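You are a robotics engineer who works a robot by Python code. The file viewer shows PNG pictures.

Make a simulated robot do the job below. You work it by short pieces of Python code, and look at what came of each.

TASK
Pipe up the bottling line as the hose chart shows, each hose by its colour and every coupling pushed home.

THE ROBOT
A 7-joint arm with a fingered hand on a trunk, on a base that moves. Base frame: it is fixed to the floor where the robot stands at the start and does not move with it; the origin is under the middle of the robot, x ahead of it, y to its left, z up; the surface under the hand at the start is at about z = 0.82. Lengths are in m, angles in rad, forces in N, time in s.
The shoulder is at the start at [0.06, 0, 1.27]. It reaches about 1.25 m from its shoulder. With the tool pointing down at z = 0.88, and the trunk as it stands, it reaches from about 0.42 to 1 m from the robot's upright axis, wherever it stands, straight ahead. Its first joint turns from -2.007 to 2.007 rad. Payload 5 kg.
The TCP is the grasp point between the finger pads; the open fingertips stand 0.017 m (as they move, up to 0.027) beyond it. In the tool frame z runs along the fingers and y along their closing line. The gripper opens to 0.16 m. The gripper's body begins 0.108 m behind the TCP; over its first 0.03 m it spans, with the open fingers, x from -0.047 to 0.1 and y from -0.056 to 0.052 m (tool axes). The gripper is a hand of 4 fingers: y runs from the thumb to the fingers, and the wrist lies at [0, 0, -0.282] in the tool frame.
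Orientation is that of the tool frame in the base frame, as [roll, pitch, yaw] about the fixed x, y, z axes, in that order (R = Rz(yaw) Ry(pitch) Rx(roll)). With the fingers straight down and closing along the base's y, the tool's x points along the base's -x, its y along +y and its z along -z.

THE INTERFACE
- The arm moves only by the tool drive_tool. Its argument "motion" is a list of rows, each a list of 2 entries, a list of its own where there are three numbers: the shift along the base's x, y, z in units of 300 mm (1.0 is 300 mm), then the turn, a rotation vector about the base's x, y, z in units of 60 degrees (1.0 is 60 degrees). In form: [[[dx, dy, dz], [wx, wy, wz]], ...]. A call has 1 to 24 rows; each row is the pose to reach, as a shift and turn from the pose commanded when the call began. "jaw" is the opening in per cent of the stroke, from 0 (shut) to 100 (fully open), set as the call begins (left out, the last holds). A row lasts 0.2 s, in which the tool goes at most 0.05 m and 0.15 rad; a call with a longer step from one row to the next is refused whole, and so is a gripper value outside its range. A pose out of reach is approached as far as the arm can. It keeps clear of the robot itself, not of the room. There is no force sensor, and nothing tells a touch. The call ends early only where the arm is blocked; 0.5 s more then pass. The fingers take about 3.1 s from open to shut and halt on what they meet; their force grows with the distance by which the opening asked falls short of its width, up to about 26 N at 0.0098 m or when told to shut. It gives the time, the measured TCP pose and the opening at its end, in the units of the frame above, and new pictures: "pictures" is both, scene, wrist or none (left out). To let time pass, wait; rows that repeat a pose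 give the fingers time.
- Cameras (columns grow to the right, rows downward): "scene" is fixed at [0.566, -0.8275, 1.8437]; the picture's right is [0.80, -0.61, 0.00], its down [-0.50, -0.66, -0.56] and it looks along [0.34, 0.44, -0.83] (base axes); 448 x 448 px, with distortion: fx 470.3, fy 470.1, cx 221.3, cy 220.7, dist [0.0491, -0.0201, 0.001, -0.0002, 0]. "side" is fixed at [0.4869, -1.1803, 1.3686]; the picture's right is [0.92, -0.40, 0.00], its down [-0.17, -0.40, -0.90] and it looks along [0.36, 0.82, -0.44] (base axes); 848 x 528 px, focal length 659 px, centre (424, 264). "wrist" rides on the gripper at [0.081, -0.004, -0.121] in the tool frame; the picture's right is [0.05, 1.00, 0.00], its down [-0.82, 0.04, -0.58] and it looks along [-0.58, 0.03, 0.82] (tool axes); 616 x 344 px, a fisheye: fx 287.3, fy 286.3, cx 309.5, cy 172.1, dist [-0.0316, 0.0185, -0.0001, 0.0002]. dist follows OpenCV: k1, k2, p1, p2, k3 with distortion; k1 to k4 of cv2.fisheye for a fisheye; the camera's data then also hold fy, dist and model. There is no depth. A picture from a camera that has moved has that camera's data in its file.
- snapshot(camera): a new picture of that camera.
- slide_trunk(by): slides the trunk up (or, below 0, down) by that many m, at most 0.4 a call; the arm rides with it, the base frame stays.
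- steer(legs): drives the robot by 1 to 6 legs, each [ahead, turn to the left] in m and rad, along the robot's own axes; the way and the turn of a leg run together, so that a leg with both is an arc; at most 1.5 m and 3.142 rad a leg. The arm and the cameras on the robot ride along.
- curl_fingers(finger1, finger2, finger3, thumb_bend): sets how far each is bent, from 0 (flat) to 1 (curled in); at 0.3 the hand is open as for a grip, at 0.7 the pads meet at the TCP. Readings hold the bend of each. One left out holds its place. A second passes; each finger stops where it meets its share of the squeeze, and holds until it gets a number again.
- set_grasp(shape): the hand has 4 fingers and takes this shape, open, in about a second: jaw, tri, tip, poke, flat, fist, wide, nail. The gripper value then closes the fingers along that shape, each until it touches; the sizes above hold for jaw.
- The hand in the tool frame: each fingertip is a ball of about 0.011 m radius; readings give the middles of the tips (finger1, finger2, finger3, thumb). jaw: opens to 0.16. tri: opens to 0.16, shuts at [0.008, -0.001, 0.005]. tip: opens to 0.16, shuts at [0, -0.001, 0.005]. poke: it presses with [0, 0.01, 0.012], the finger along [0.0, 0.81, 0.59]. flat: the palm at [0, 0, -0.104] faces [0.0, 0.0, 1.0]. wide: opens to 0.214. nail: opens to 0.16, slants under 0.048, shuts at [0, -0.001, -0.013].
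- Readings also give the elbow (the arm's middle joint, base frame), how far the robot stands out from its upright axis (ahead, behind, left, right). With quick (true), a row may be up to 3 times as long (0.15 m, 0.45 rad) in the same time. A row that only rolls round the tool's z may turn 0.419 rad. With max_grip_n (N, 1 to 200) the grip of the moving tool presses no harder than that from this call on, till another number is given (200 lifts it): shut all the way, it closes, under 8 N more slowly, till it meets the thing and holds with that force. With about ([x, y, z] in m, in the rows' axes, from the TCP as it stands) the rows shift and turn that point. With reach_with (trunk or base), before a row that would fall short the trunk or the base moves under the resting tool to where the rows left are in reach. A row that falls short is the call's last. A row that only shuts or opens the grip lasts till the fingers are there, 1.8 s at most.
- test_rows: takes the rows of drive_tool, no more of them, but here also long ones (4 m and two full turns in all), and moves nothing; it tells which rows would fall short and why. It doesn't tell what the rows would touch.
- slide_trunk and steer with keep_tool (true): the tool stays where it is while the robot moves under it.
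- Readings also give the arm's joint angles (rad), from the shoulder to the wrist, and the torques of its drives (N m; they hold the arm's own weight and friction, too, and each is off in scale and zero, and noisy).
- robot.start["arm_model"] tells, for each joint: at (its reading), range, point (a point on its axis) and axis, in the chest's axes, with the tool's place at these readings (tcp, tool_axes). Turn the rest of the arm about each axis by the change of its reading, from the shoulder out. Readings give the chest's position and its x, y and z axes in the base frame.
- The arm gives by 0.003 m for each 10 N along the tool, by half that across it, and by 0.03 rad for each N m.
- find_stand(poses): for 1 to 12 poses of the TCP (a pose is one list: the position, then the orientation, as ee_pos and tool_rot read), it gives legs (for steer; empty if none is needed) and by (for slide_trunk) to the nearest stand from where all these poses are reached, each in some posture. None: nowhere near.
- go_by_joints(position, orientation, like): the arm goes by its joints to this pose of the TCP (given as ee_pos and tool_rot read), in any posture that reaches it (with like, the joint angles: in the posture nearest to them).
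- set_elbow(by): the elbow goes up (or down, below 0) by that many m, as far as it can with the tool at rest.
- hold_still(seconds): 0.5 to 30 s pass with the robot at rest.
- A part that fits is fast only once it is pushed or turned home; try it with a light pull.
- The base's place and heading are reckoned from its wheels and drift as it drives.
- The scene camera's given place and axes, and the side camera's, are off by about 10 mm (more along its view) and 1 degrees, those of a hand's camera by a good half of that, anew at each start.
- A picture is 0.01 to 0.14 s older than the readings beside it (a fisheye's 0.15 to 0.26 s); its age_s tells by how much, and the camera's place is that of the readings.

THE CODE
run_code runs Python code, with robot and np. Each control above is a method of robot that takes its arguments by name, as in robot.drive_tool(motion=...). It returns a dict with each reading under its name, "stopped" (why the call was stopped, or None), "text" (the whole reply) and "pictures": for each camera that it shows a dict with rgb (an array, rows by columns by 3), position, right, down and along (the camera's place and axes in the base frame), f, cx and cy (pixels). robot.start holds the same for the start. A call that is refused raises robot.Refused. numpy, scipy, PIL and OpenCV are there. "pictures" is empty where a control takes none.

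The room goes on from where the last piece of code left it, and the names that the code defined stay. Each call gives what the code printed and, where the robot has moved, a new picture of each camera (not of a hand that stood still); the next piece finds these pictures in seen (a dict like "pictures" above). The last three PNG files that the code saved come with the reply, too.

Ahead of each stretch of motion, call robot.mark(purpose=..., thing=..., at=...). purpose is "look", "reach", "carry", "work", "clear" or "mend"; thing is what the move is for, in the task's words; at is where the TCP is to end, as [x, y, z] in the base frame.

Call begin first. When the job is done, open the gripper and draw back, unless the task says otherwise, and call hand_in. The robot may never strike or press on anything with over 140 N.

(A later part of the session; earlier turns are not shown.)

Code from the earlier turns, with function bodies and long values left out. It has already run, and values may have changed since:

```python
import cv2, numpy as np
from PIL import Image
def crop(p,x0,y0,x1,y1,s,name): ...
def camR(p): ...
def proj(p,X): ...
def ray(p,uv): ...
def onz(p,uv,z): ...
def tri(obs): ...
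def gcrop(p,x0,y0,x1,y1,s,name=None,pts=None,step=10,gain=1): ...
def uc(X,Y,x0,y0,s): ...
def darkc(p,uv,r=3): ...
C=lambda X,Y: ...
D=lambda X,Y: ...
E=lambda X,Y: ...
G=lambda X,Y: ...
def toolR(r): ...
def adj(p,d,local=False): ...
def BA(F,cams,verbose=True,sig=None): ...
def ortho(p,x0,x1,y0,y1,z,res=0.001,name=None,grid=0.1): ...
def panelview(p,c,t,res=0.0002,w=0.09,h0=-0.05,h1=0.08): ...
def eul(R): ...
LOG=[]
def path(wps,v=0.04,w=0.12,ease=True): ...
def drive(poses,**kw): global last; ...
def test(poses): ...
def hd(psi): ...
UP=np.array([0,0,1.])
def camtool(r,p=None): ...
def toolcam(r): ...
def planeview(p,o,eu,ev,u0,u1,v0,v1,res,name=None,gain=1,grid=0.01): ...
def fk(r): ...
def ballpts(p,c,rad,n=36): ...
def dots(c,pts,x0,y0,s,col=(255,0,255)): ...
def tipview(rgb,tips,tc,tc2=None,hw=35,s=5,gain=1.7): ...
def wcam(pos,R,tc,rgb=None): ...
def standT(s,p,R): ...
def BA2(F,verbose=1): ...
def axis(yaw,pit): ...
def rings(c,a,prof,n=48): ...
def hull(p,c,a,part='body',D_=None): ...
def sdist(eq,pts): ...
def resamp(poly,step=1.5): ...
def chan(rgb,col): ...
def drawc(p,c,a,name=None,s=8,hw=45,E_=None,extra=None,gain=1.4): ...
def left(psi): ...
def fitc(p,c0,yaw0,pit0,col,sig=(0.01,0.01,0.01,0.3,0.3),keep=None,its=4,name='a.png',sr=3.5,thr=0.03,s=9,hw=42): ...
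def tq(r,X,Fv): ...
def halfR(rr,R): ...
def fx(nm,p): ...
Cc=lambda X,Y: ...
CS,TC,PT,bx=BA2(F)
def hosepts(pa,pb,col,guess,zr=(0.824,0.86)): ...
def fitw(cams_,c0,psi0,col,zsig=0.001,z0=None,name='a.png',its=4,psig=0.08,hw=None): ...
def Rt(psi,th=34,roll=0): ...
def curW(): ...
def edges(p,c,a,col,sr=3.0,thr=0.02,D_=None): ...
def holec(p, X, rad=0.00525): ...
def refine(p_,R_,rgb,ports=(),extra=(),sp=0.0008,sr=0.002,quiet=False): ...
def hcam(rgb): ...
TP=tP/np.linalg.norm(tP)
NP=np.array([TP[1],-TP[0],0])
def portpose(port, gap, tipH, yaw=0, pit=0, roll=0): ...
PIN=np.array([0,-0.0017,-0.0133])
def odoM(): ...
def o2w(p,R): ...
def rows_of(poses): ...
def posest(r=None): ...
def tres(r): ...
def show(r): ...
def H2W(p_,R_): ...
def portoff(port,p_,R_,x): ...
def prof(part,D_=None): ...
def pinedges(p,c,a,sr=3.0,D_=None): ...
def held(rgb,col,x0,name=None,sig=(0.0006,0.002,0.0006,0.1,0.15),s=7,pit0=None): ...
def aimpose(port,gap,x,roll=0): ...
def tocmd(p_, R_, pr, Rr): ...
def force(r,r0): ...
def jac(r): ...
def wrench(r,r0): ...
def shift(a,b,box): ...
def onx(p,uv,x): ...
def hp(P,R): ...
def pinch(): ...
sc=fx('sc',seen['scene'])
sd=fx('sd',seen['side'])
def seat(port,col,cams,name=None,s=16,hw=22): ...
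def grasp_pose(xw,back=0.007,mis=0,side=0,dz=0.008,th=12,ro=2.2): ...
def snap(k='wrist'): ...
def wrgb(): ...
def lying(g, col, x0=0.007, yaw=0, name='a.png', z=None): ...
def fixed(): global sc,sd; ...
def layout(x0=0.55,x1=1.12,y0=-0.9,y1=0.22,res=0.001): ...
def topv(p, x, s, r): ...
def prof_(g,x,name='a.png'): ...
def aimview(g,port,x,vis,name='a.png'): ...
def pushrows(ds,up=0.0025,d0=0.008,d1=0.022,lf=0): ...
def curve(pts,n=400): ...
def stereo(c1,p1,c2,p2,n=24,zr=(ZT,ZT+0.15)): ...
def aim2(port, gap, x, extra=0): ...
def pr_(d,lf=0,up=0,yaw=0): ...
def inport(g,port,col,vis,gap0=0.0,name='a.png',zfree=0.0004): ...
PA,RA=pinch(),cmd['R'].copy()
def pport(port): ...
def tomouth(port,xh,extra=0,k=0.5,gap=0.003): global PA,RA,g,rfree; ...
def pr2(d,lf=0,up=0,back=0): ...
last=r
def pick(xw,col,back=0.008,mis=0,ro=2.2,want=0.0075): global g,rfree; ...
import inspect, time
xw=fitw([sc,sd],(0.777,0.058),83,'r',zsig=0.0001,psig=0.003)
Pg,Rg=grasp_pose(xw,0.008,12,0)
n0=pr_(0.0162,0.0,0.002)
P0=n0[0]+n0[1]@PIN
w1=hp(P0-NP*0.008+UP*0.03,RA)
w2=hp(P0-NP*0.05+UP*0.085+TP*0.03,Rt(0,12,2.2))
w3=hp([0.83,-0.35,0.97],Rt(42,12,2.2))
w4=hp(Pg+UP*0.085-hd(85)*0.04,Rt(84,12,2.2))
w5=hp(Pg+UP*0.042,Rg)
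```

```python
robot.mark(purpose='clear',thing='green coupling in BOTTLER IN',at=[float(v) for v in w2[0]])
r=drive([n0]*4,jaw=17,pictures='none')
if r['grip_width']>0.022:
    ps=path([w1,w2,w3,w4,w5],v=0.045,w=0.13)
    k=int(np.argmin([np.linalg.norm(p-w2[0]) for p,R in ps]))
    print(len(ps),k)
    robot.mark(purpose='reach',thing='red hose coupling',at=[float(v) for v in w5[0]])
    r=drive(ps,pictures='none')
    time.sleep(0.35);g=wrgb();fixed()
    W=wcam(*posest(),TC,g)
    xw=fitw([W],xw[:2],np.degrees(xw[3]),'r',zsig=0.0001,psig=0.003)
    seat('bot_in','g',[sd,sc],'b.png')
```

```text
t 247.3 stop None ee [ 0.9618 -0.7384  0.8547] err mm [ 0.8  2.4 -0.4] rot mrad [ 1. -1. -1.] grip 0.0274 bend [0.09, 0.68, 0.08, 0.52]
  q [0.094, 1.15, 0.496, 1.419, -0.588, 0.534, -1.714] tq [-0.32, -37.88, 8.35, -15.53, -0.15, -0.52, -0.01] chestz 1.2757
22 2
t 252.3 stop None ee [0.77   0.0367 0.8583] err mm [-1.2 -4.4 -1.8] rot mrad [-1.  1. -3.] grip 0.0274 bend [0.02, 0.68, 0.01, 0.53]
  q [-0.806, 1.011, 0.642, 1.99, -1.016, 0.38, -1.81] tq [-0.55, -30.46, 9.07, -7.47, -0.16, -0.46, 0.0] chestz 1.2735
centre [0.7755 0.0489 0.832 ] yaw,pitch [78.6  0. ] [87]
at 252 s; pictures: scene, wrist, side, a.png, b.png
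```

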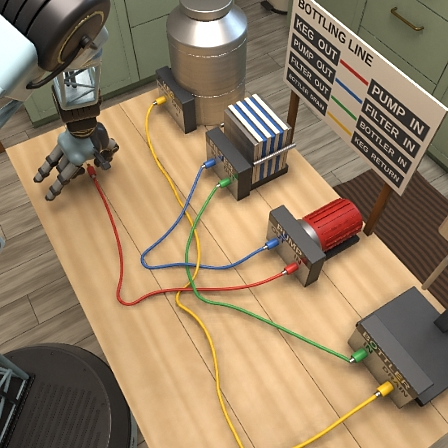

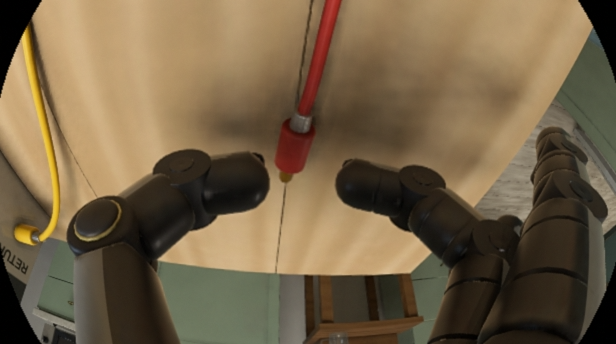

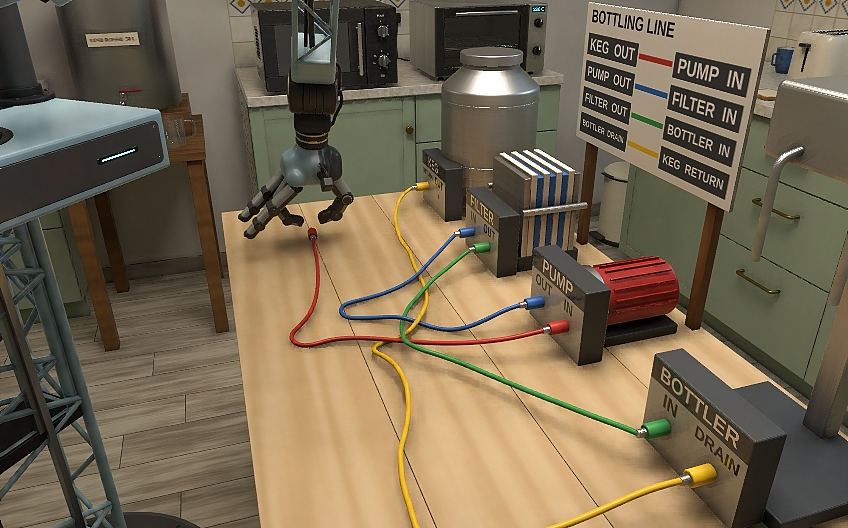

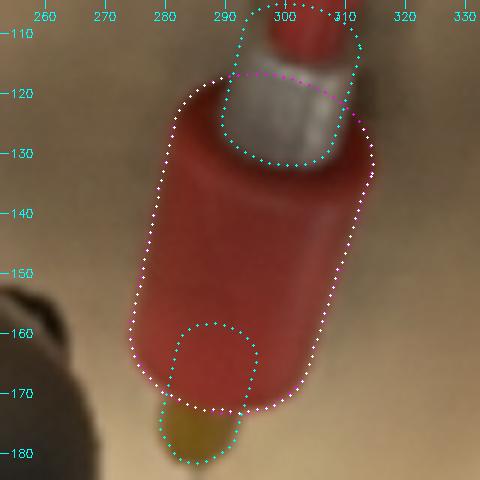

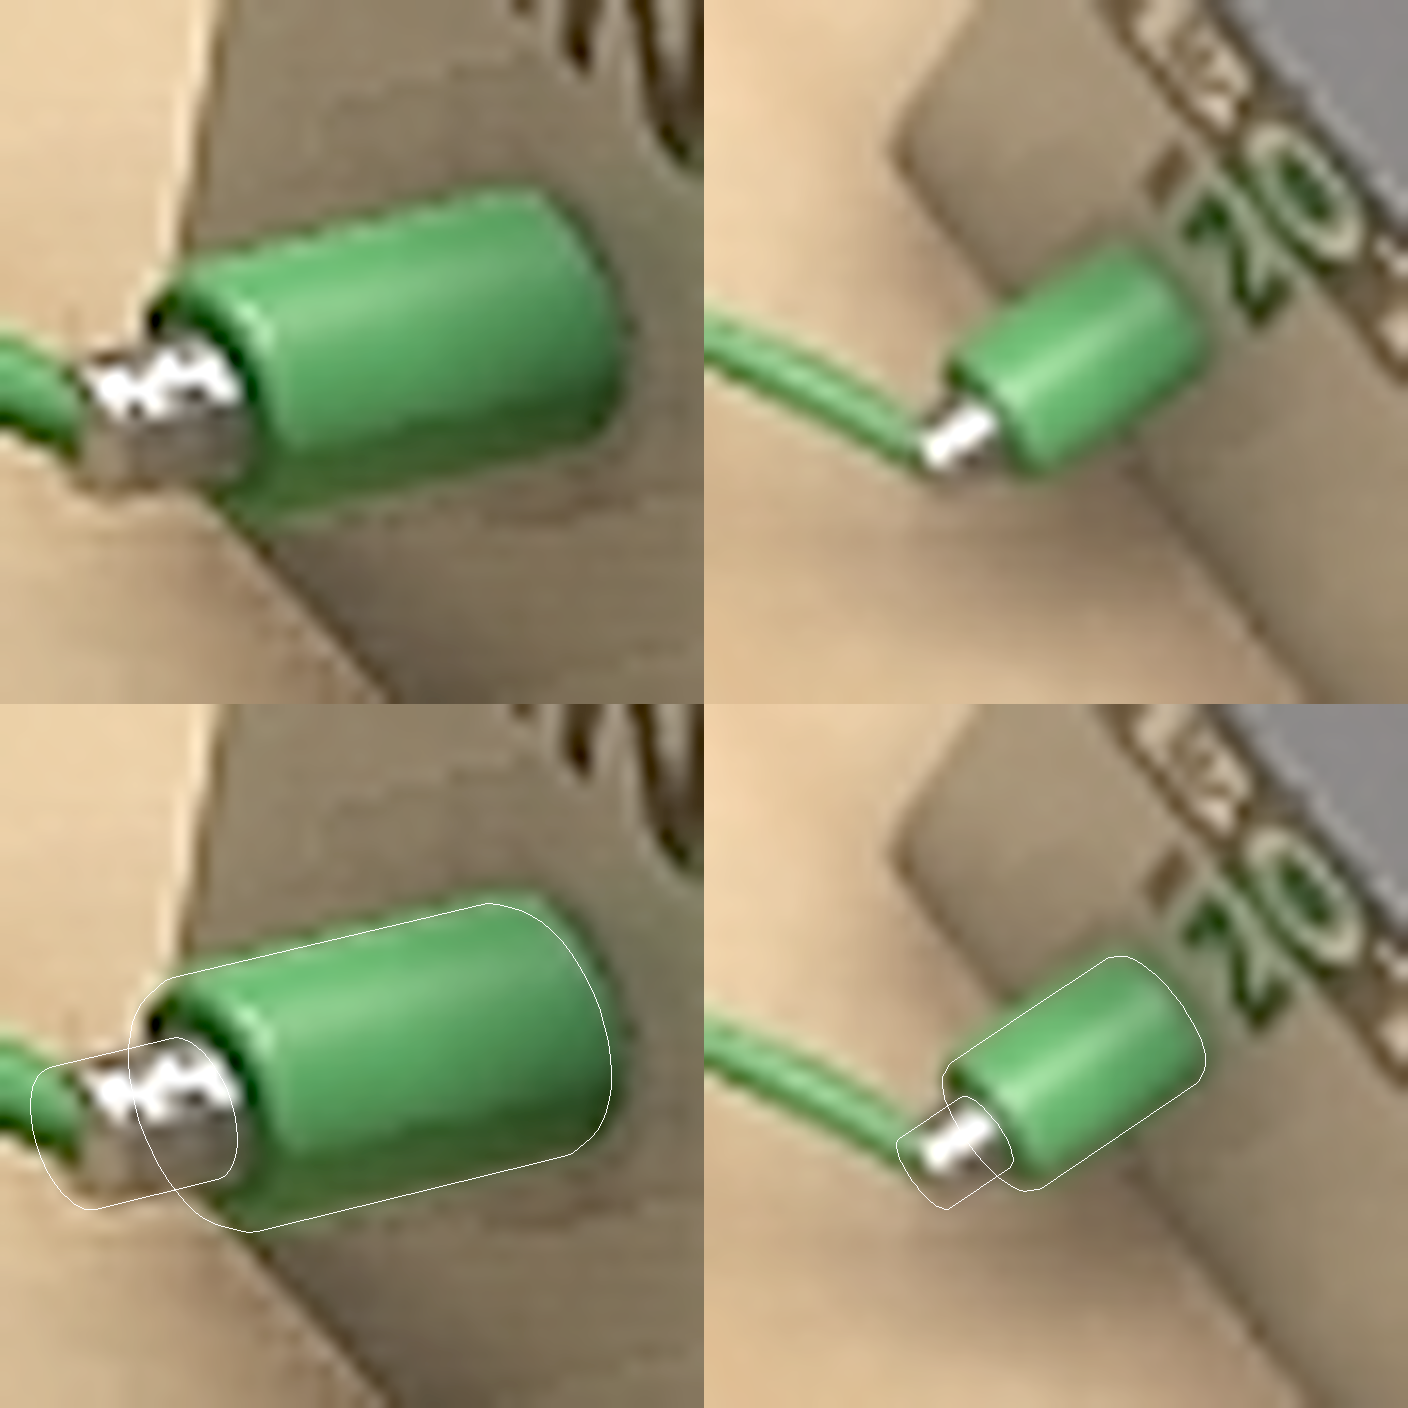

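```python
Pg,Rg=grasp_pose(xw,0.008,12,0)
robot.mark(purpose='reach',thing='red hose coupling',at=[float(v) for v in hp(Pg,Rg)[0]])
out=pick(xw,'r',back=0.008,mis=12)
if out is not None:
    Pg,Rg,x0=out
    robot.mark(purpose='carry',thing='red hose coupling to KEG OUT',at=[1.0,0.06,0.853])
    r=drive([hp(Pg+UP*z,Rg) for z in(0.003,0.006,0.011,0.018,0.027,0.037,0.047)],pictures='none')
    time.sleep(0.35);g=wrgb();xh,_,_=held(g,'r',np.r_[x0[0],-0.0005,-0.0002,x0[3]*0.65,0],name='a.png')
```

```text
t 253.8 stop None ee [0.7719 0.0432 0.8207] err mm [ 0.2 -0.6  2.6] rot mrad [ 1.  1. -1.] grip 0.0277 bend [0.02, 0.68, 0.01, 0.53]
  q [-0.855, 1.07, 0.588, 1.951, -1.061, 0.34, -1.794] tq [-1.09, -28.94, 8.46, -5.82, 0.05, 0.16, -0.04] chestz 1.2737
force on hand N: in 2.0 left 1.2 up 2.3
centre in hand mm [ 8.8 -2.9 -1.6] yaw -11.8 103
t 255.3 stop None ee [0.7729 0.0427 0.8183] err mm [ 1.  -1.9  0.2] rot mrad [-1. 11. -4.] grip 0.0123 bend [0.07, 0.73, 0.14, 0.56]
  q [-0.845, 1.079, 0.602, 1.943, -1.049, 0.36, -1.81] tq [-0.38, -29.6, 8.54, -8.5, -0.16, -0.38, -0.29] chestz 1.2736
t 257.1 stop None ee [0.771  0.0436 0.8651] err mm [-0.9 -1.   0. ] rot mrad [-0.  2. -3.] grip 0.0119 bend [0.27, 0.72, 0.28, 0.56]
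  q [-0.803, 1.012, 0.665, 1.981, -1.009, 0.403, -1.833] tq [-0.59, -30.39, 9.55, -8.31, 0.06, -0.56, -0.06] chestz 1.2735
held centre [ 7.8 -1.9 -0.4] yaw,pitch [-8.6  1.6] tip [36.4 -6.3  0.4] n 49 21
at 257 s; pictures: scene, wrist, side, b.png, a.png
```

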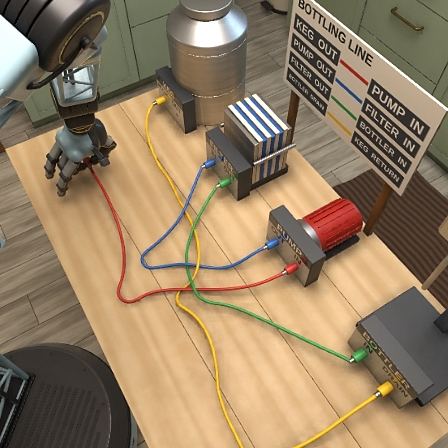

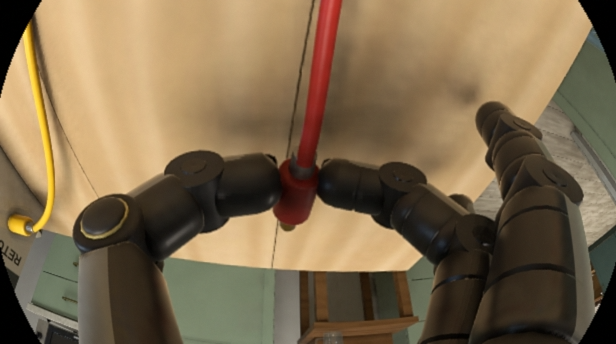

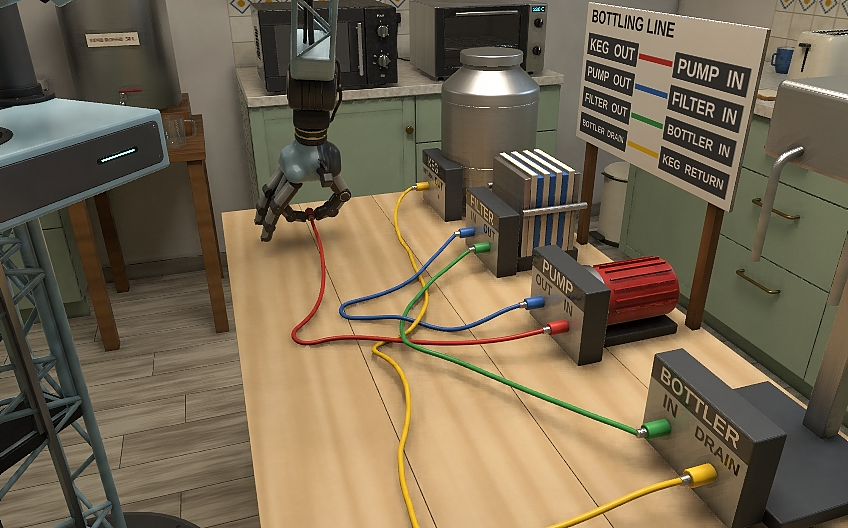

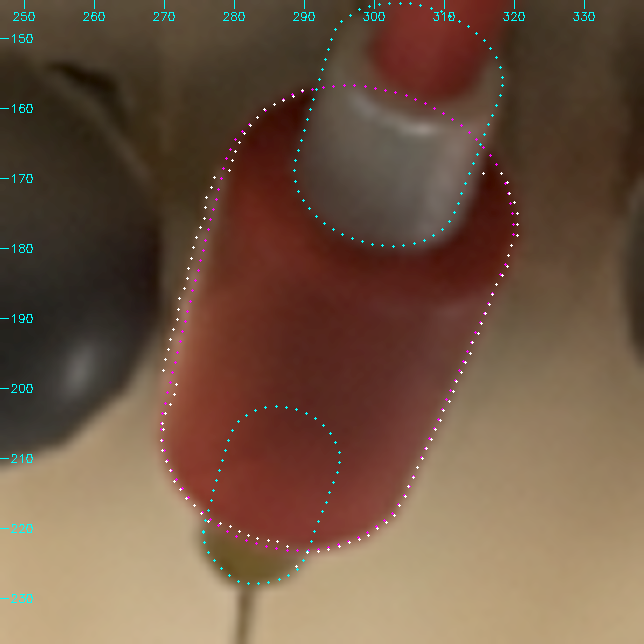

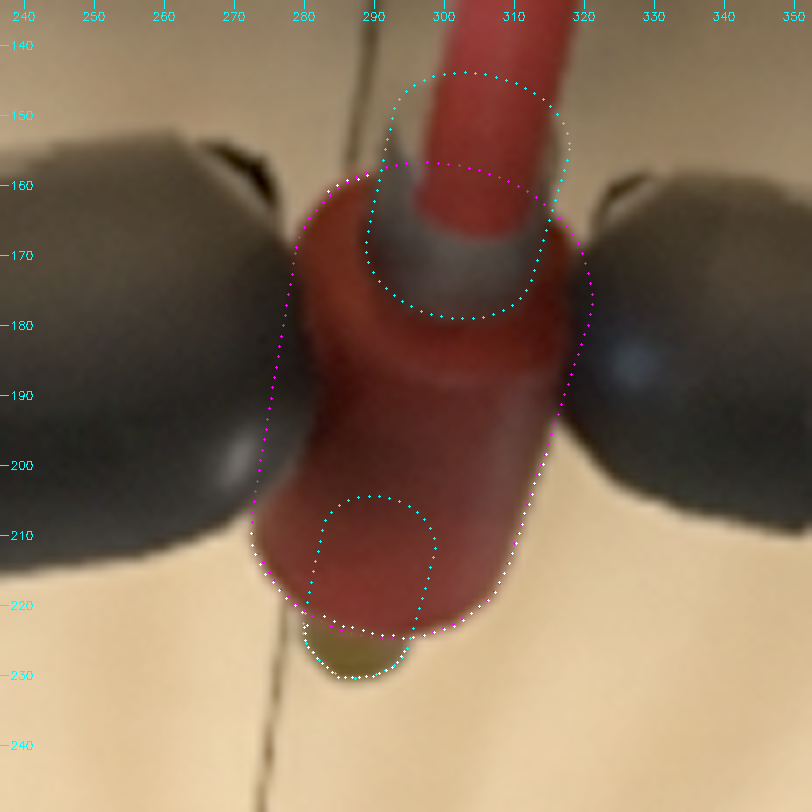

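```python
pa,Ra=aim2('keg_out',0.075,xh,1.5);Pa=pa+Ra@PIN+UP*0.025
mid=hp([0.845,0.075,0.895],Rt(45,12,2.2))
ps=path([mid,hp(Pa,Ra)],v=0.018,w=0.1)
print(len(ps),Pa)
r=drive(ps,pictures='none')
time.sleep(0.35);g=wrgb();fixed();layout()
xh,_,_=held(g,'r',xh,name='a.png')
```

```text
17 [0.95293928 0.06690227 0.89173482]
t 261.0 stop None ee [0.9566 0.069  0.8793] err mm [ 1.4 -0.4  0.6] rot mrad [1. 4. 2.] grip 0.012 bend [0.27, 0.73, 0.27, 0.56]
  q [-1.171, 0.991, 0.239, 1.588, -0.545, 0.447, -0.71] tq [-0.74, -37.03, 4.4, -16.61, -0.09, -1.08, -0.05] chestz 1.2735
held centre [ 7.6 -1.3 -0.4] yaw,pitch [-3.4  2.8] tip [36.4 -3.   1. ] n 52 21
at 261 s; pictures: scene, wrist, side, b.png, a.png
```

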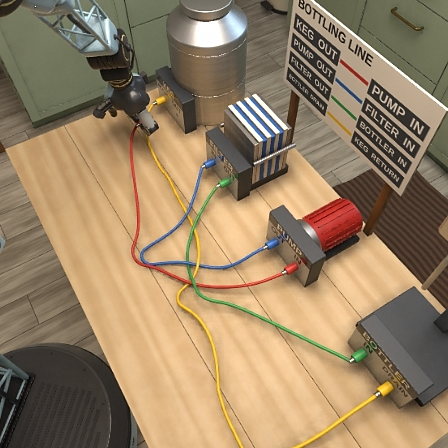

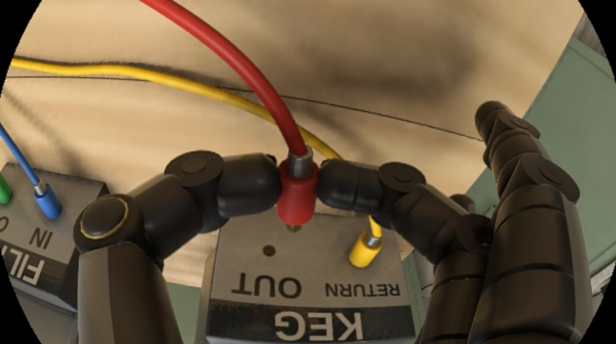

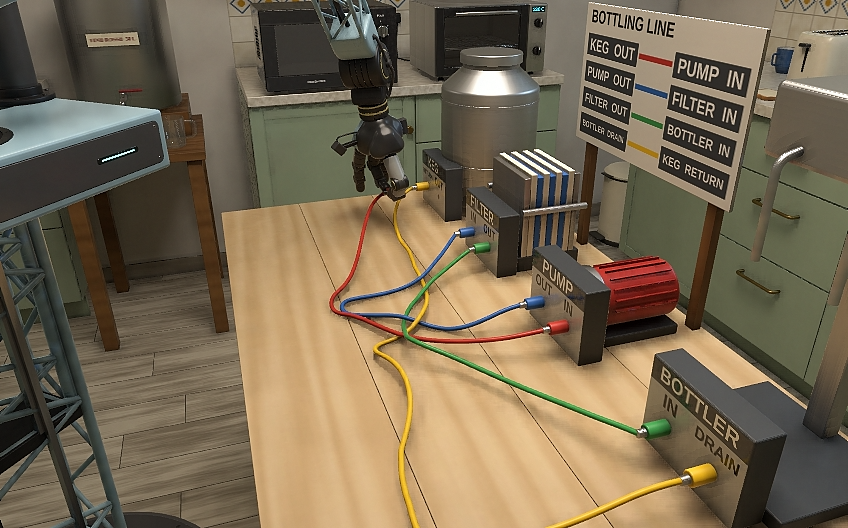

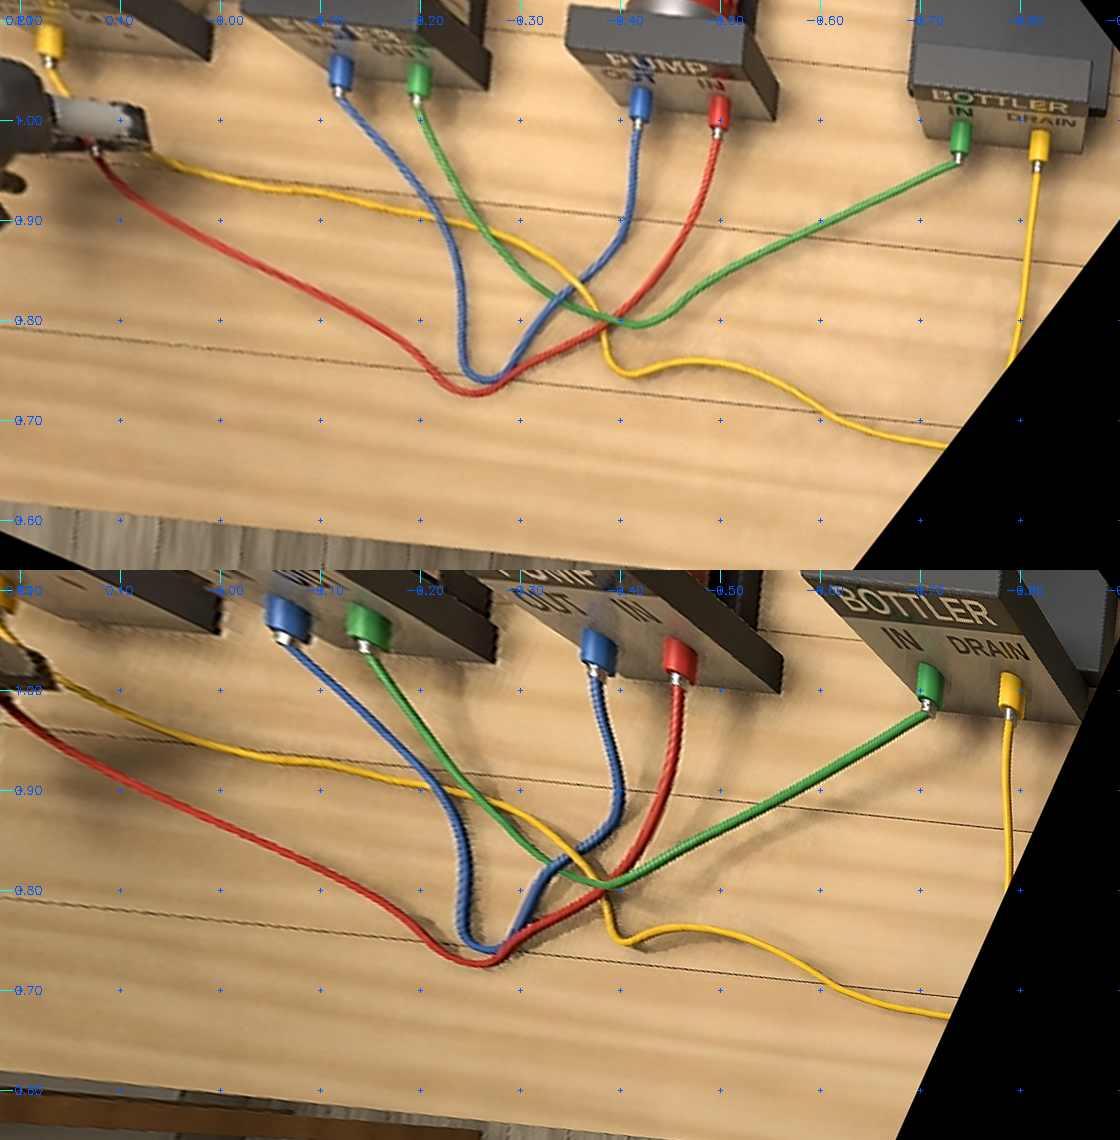

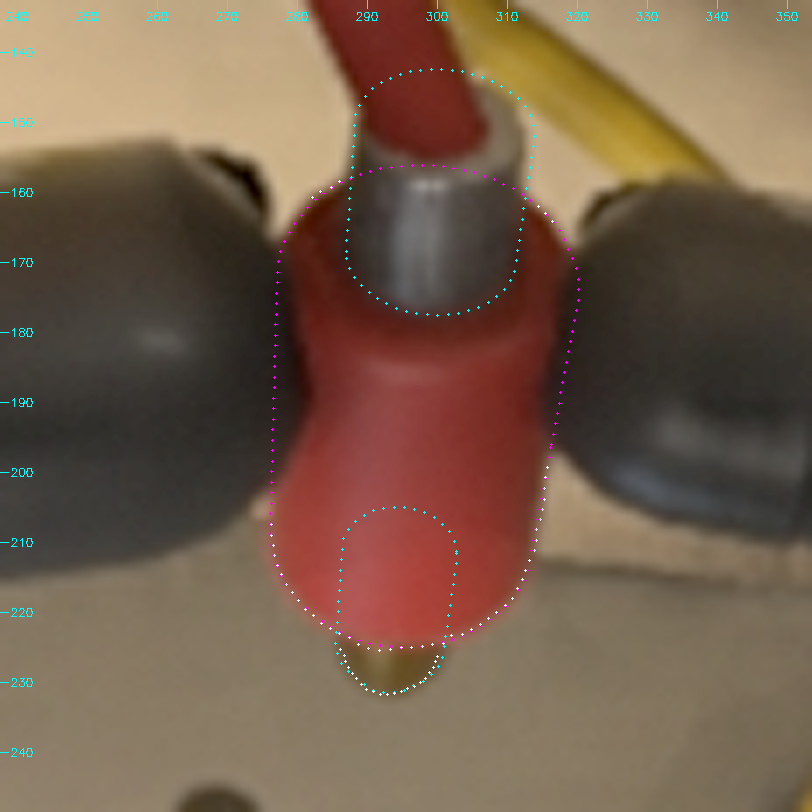

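```python
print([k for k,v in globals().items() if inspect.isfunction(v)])
W=wcam(*posest(),TC,g)
def onpanel(W,uv,port):
    d=ray(W,np.array(uv,float));t=((PT[port]-W['position'])@NP)/(d@NP);X=W['position']+d*t-PT[port]
    return (np.array([NP,TP,UP])@X*1e3).round(1)
Image.fromarray(gcrop(W,190,190,430,344,5,gain=1.5)).save('a.png')
for uv in [(269,251),(401,218),(413,310),(415,335),(218,213),(207,335)]:
    print(uv,onpanel(W,uv,'keg_out'))
for p,R,r in LOG:
    if r['shape']=='fingers' and r['t']>150:
        p_,R_=o2w(r['ee_pos'],toolR(r));f=np.array(r['fingertips'])
        port=min(PT,key=lambda k:np.linalg.norm(PT[k]-p_))
        B=np.array([NP,TP,UP])
        yw=np.degrees(np.arctan2(*(B@(-R_[:,0]))[[1,0]]))
        print(r['t'],port,'pinch',(B@(p_+R_@PIN-PT[port])*1e3).round(1),'f3',(B@(p_+R_@f[2]-PT[port])*1e3).round(1),'yaw',yw.round(1),f[2])
```

```text
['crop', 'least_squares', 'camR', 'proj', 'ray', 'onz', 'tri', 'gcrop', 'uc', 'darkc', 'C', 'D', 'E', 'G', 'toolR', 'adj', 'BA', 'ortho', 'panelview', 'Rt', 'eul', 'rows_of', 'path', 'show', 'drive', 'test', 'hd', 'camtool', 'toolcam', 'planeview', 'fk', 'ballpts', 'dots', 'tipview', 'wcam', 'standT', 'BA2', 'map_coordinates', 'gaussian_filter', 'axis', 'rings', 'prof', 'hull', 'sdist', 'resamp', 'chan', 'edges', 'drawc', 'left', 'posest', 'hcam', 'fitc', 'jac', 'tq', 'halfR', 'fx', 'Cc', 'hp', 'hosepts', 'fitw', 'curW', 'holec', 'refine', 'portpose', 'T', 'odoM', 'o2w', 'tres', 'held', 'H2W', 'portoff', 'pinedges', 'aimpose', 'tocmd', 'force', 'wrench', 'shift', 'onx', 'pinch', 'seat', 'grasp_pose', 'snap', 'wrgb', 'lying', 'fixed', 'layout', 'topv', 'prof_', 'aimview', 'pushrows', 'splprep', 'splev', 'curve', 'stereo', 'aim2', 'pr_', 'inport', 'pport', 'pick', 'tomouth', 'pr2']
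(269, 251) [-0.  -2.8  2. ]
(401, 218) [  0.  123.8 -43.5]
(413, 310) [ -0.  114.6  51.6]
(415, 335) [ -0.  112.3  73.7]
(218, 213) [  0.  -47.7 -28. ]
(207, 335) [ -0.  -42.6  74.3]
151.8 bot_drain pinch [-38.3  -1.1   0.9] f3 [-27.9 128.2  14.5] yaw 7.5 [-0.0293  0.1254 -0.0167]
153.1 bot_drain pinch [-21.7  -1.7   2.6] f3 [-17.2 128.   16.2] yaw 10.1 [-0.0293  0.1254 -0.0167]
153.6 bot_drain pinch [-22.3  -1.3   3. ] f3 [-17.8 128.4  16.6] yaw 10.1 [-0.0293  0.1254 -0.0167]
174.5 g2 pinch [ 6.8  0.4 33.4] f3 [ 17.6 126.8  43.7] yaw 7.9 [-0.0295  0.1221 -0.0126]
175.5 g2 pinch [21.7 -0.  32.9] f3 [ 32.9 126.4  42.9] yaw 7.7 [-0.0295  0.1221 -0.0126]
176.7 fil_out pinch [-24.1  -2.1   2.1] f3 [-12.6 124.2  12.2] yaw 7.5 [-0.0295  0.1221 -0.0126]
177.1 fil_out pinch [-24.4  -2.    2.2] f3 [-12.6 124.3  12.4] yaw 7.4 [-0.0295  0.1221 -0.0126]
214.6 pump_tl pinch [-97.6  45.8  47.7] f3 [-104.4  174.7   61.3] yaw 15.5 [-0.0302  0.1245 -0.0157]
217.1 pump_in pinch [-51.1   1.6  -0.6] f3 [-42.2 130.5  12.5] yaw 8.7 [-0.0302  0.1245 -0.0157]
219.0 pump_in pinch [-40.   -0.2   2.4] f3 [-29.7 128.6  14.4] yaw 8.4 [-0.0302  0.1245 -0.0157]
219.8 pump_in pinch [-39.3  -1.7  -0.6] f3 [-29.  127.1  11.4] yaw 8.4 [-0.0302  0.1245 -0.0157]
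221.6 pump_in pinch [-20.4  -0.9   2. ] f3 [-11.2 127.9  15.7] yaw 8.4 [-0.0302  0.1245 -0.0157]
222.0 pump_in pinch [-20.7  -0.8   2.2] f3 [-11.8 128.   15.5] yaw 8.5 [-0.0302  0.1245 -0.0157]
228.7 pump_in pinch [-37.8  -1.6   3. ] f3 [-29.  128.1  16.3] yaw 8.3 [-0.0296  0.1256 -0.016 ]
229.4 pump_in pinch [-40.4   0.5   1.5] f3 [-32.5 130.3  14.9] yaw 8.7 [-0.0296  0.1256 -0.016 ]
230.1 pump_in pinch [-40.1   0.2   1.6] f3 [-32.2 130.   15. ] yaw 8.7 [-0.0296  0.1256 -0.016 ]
at 261 s; pictures: a.png
```

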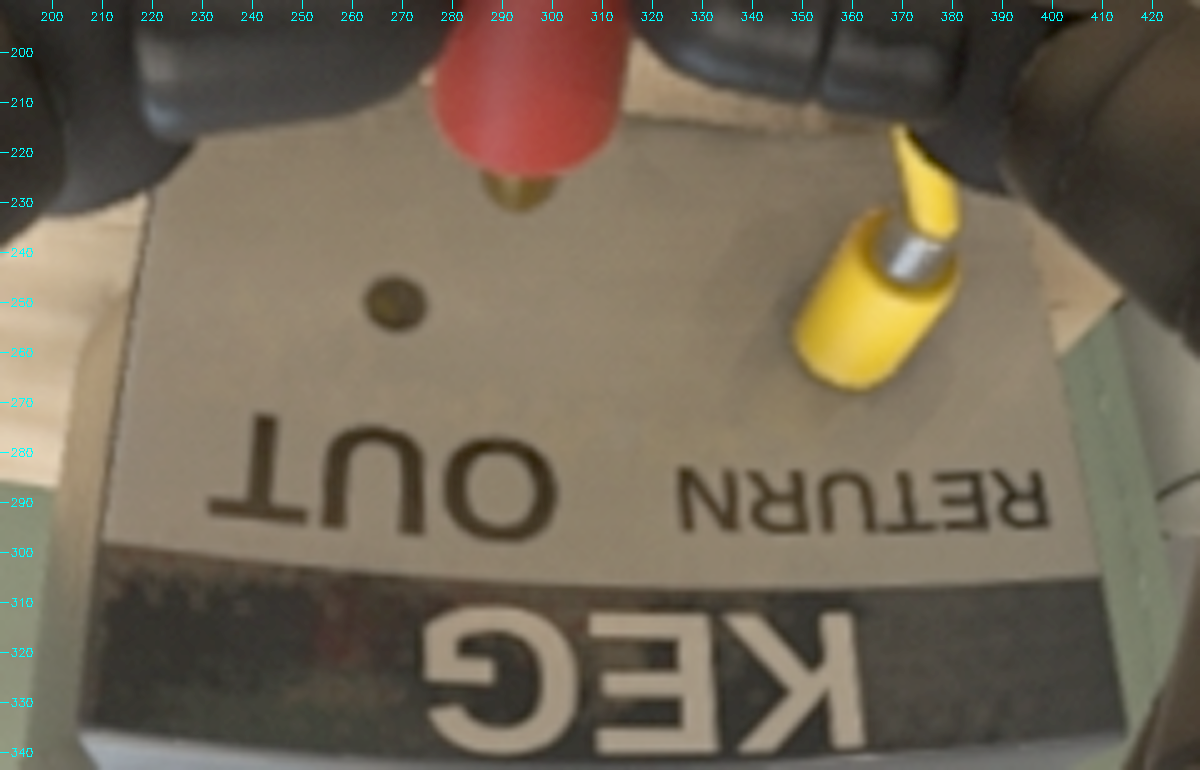

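```python
r=robot.curl_fingers(finger1=0,finger3=0);last=r;print(r['bend'],r['fingertips'],r['stopped'])
time.sleep(0.3);g=wrgb();xh,_,_=held(g,'r',xh)
if abs(np.degrees(xh[4]))<7 and xh[0]>0.004 and xh[0]<0.011:
    pa,Ra=aim2('keg_out',0.018,xh,2.0)
    robot.mark(purpose='carry',thing='red hose coupling to KEG OUT',at=[float(v) for v in pa])
    r=drive(path([(pa,Ra)],v=0.013,w=0.05),pictures='none')
    time.sleep(0.35);g=wrgb();xh,_,_=held(g,'r',xh,name='a.png')
    p_,R_=posest();pr,Rr=refine(p_,R_,g,['keg_out']);vis=pr-p_
    portoff('keg_out',pr,R_,xh)
```

```text
[0.02, 0.73, 0.01, 0.56] [[0.0304, 0.1246, -0.0155], [-0.0003, 0.0141, -0.0129], [-0.0297, 0.1246, -0.0146], [-0.0003, -0.021, -0.015]] None
held centre [ 7.5 -1.4 -0.2] yaw,pitch [-3.1  3. ] tip [36.4 -2.9  1.4] n 51 21
t 263.7 stop None ee [1.0129 0.0611 0.8541] err mm [ 0.7 -2.   0.5] rot mrad [ 0. -1.  5.] grip 0.134 bend [0.0, 0.73, 0.0, 0.56]
  q [-1.134, 1.103, 0.258, 1.396, -0.508, 0.546, -0.731] tq [-1.69, -39.6, 5.38, -18.16, -0.22, -0.84, 0.06] chestz 1.2735
held centre [ 7.1 -1.6  0.3] yaw,pitch [-2.9  2.4] tip [36.  -3.   1.5] n 52 21
keg_out seen off mm (left,up) -2.9 1.7 dia 9.9
pose corr [-0.6  2.8 -1.1 -0.2  0.3  0.9] res [ 0.6 -0.3]
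tip - port: in -18.3 left 0.8 up -0.4 mm; axis yaw 2.3 pitch -0.6
at 264 s; pictures: scene, wrist, side, a.png
```

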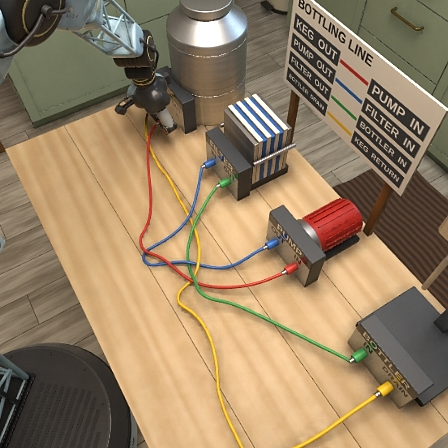

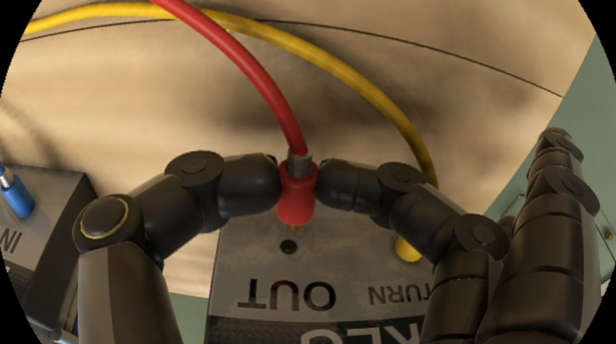

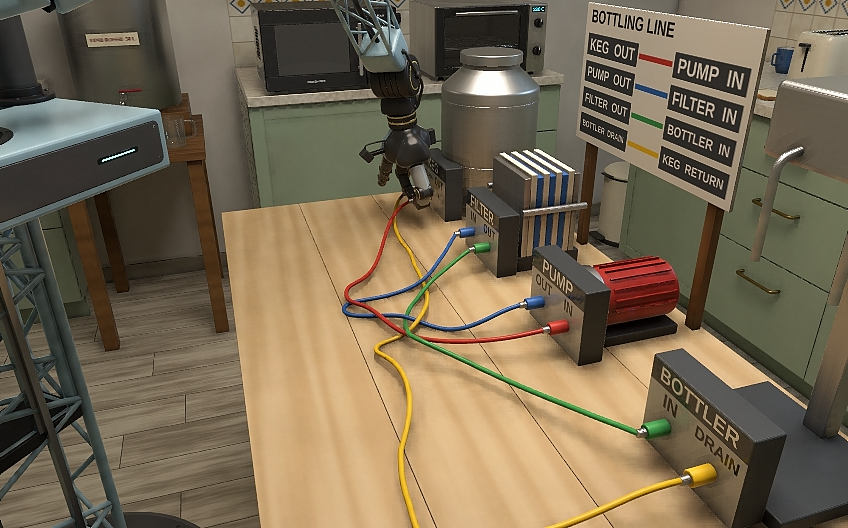

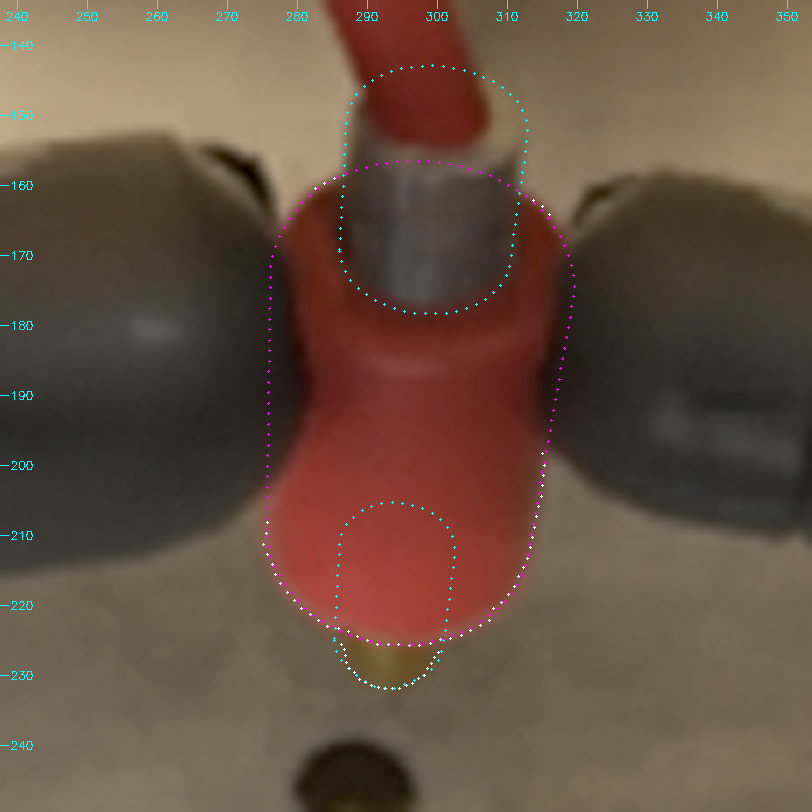

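```python
tomouth('keg_out',xh,extra=1.5);pport('keg_out')
```

```text
t 264.8 stop None ee [1.0286 0.0592 0.8544] err mm [ 0.7 -0.9  0.5] rot mrad [ 2. -4.  1.] grip 0.134 bend [0.0, 0.73, 0.0, 0.56]
  q [-1.131, 1.115, 0.255, 1.363, -0.506, 0.553, -0.731] tq [-0.55, -39.69, 5.57, -18.31, -0.13, -0.88, -0.1] chestz 1.2735
tip - port: in -2.7 left 0.1 up 0.3 mm; axis yaw 1.5 pitch 0.1
pinch from port (in,left,up) [-38.8   0.3   0.2]
at 265 s; pictures: scene, wrist, side, a.png
```

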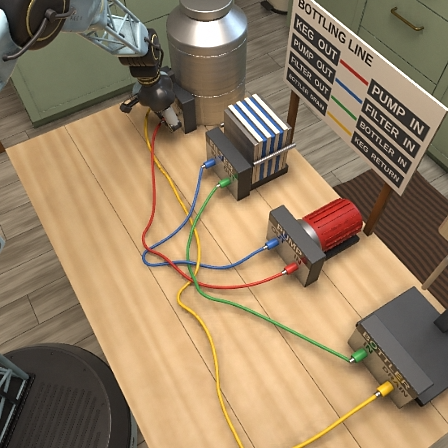

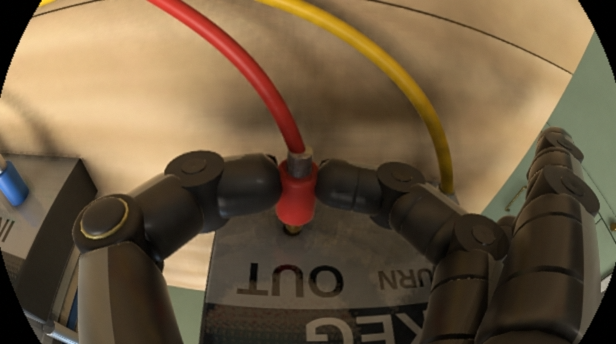

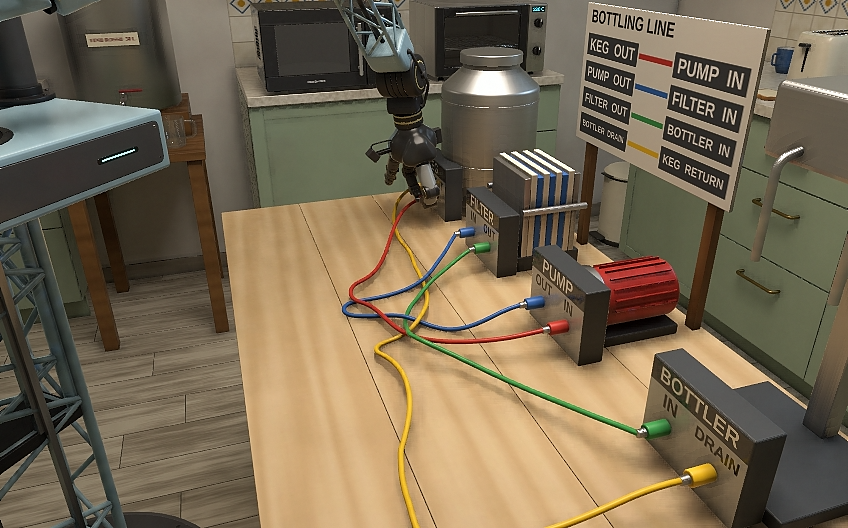

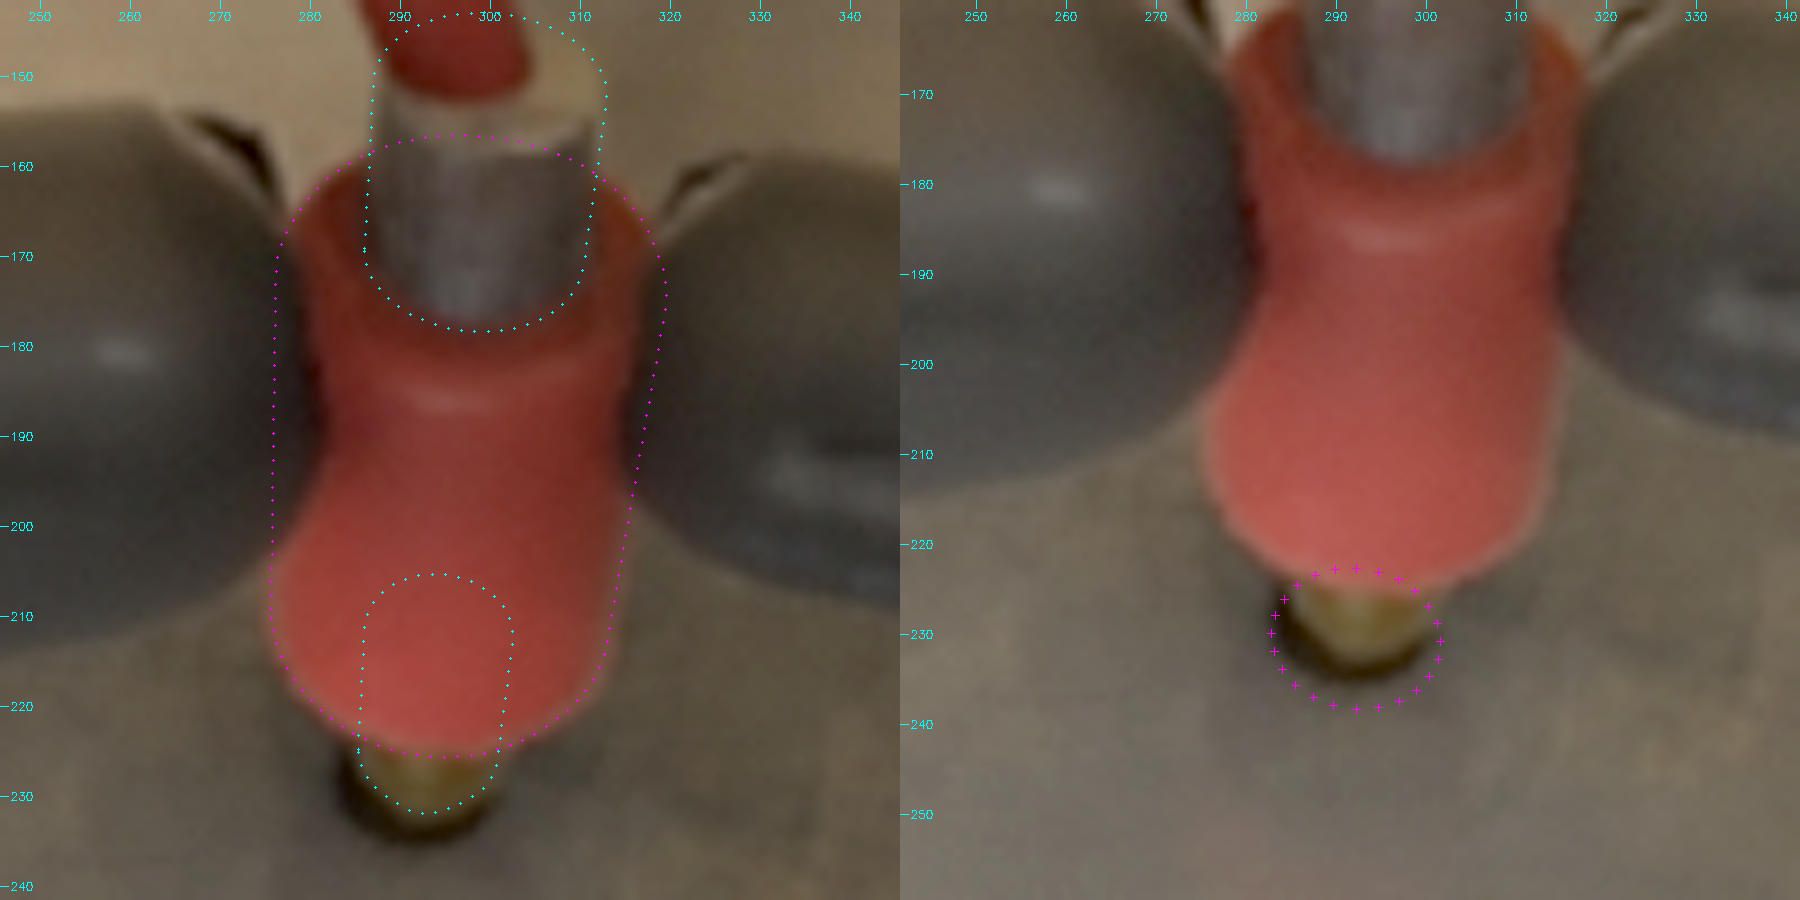

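```python
g_prev=g.copy()
robot.mark(purpose='work',thing='red coupling into KEG OUT',at=[float(v) for v in pr_(0.011,0,0)[0]])
rfree=drive([pr_(0.0003,-0.0002,-0.0017)],pictures='none')
time.sleep(0.4);g=wrgb();p_,R_=posest();portoff('keg_out',p_+vis,R_,xh);aimview(g,'keg_out',xh,vis);pport('keg_out')
```

```text
t 265.3 stop None ee [1.0282 0.0602 0.8533] err mm [0.  0.3 1.1] rot mrad [ 2. -4.  3.] grip 0.134 bend [0.0, 0.73, 0.0, 0.56]
  q [-1.133, 1.119, 0.253, 1.361, -0.506, 0.552, -0.731] tq [-1.04, -38.75, 5.28, -18.73, -0.14, -0.84, 0.06] chestz 1.2735
tip - port: in -3.2 left 1.1 up -0.8 mm; axis yaw 1.6 pitch 0.1
pinch from port (in,left,up) [-39.3   1.3  -0.9]
at 265 s; pictures: scene, wrist, side, a.png
```

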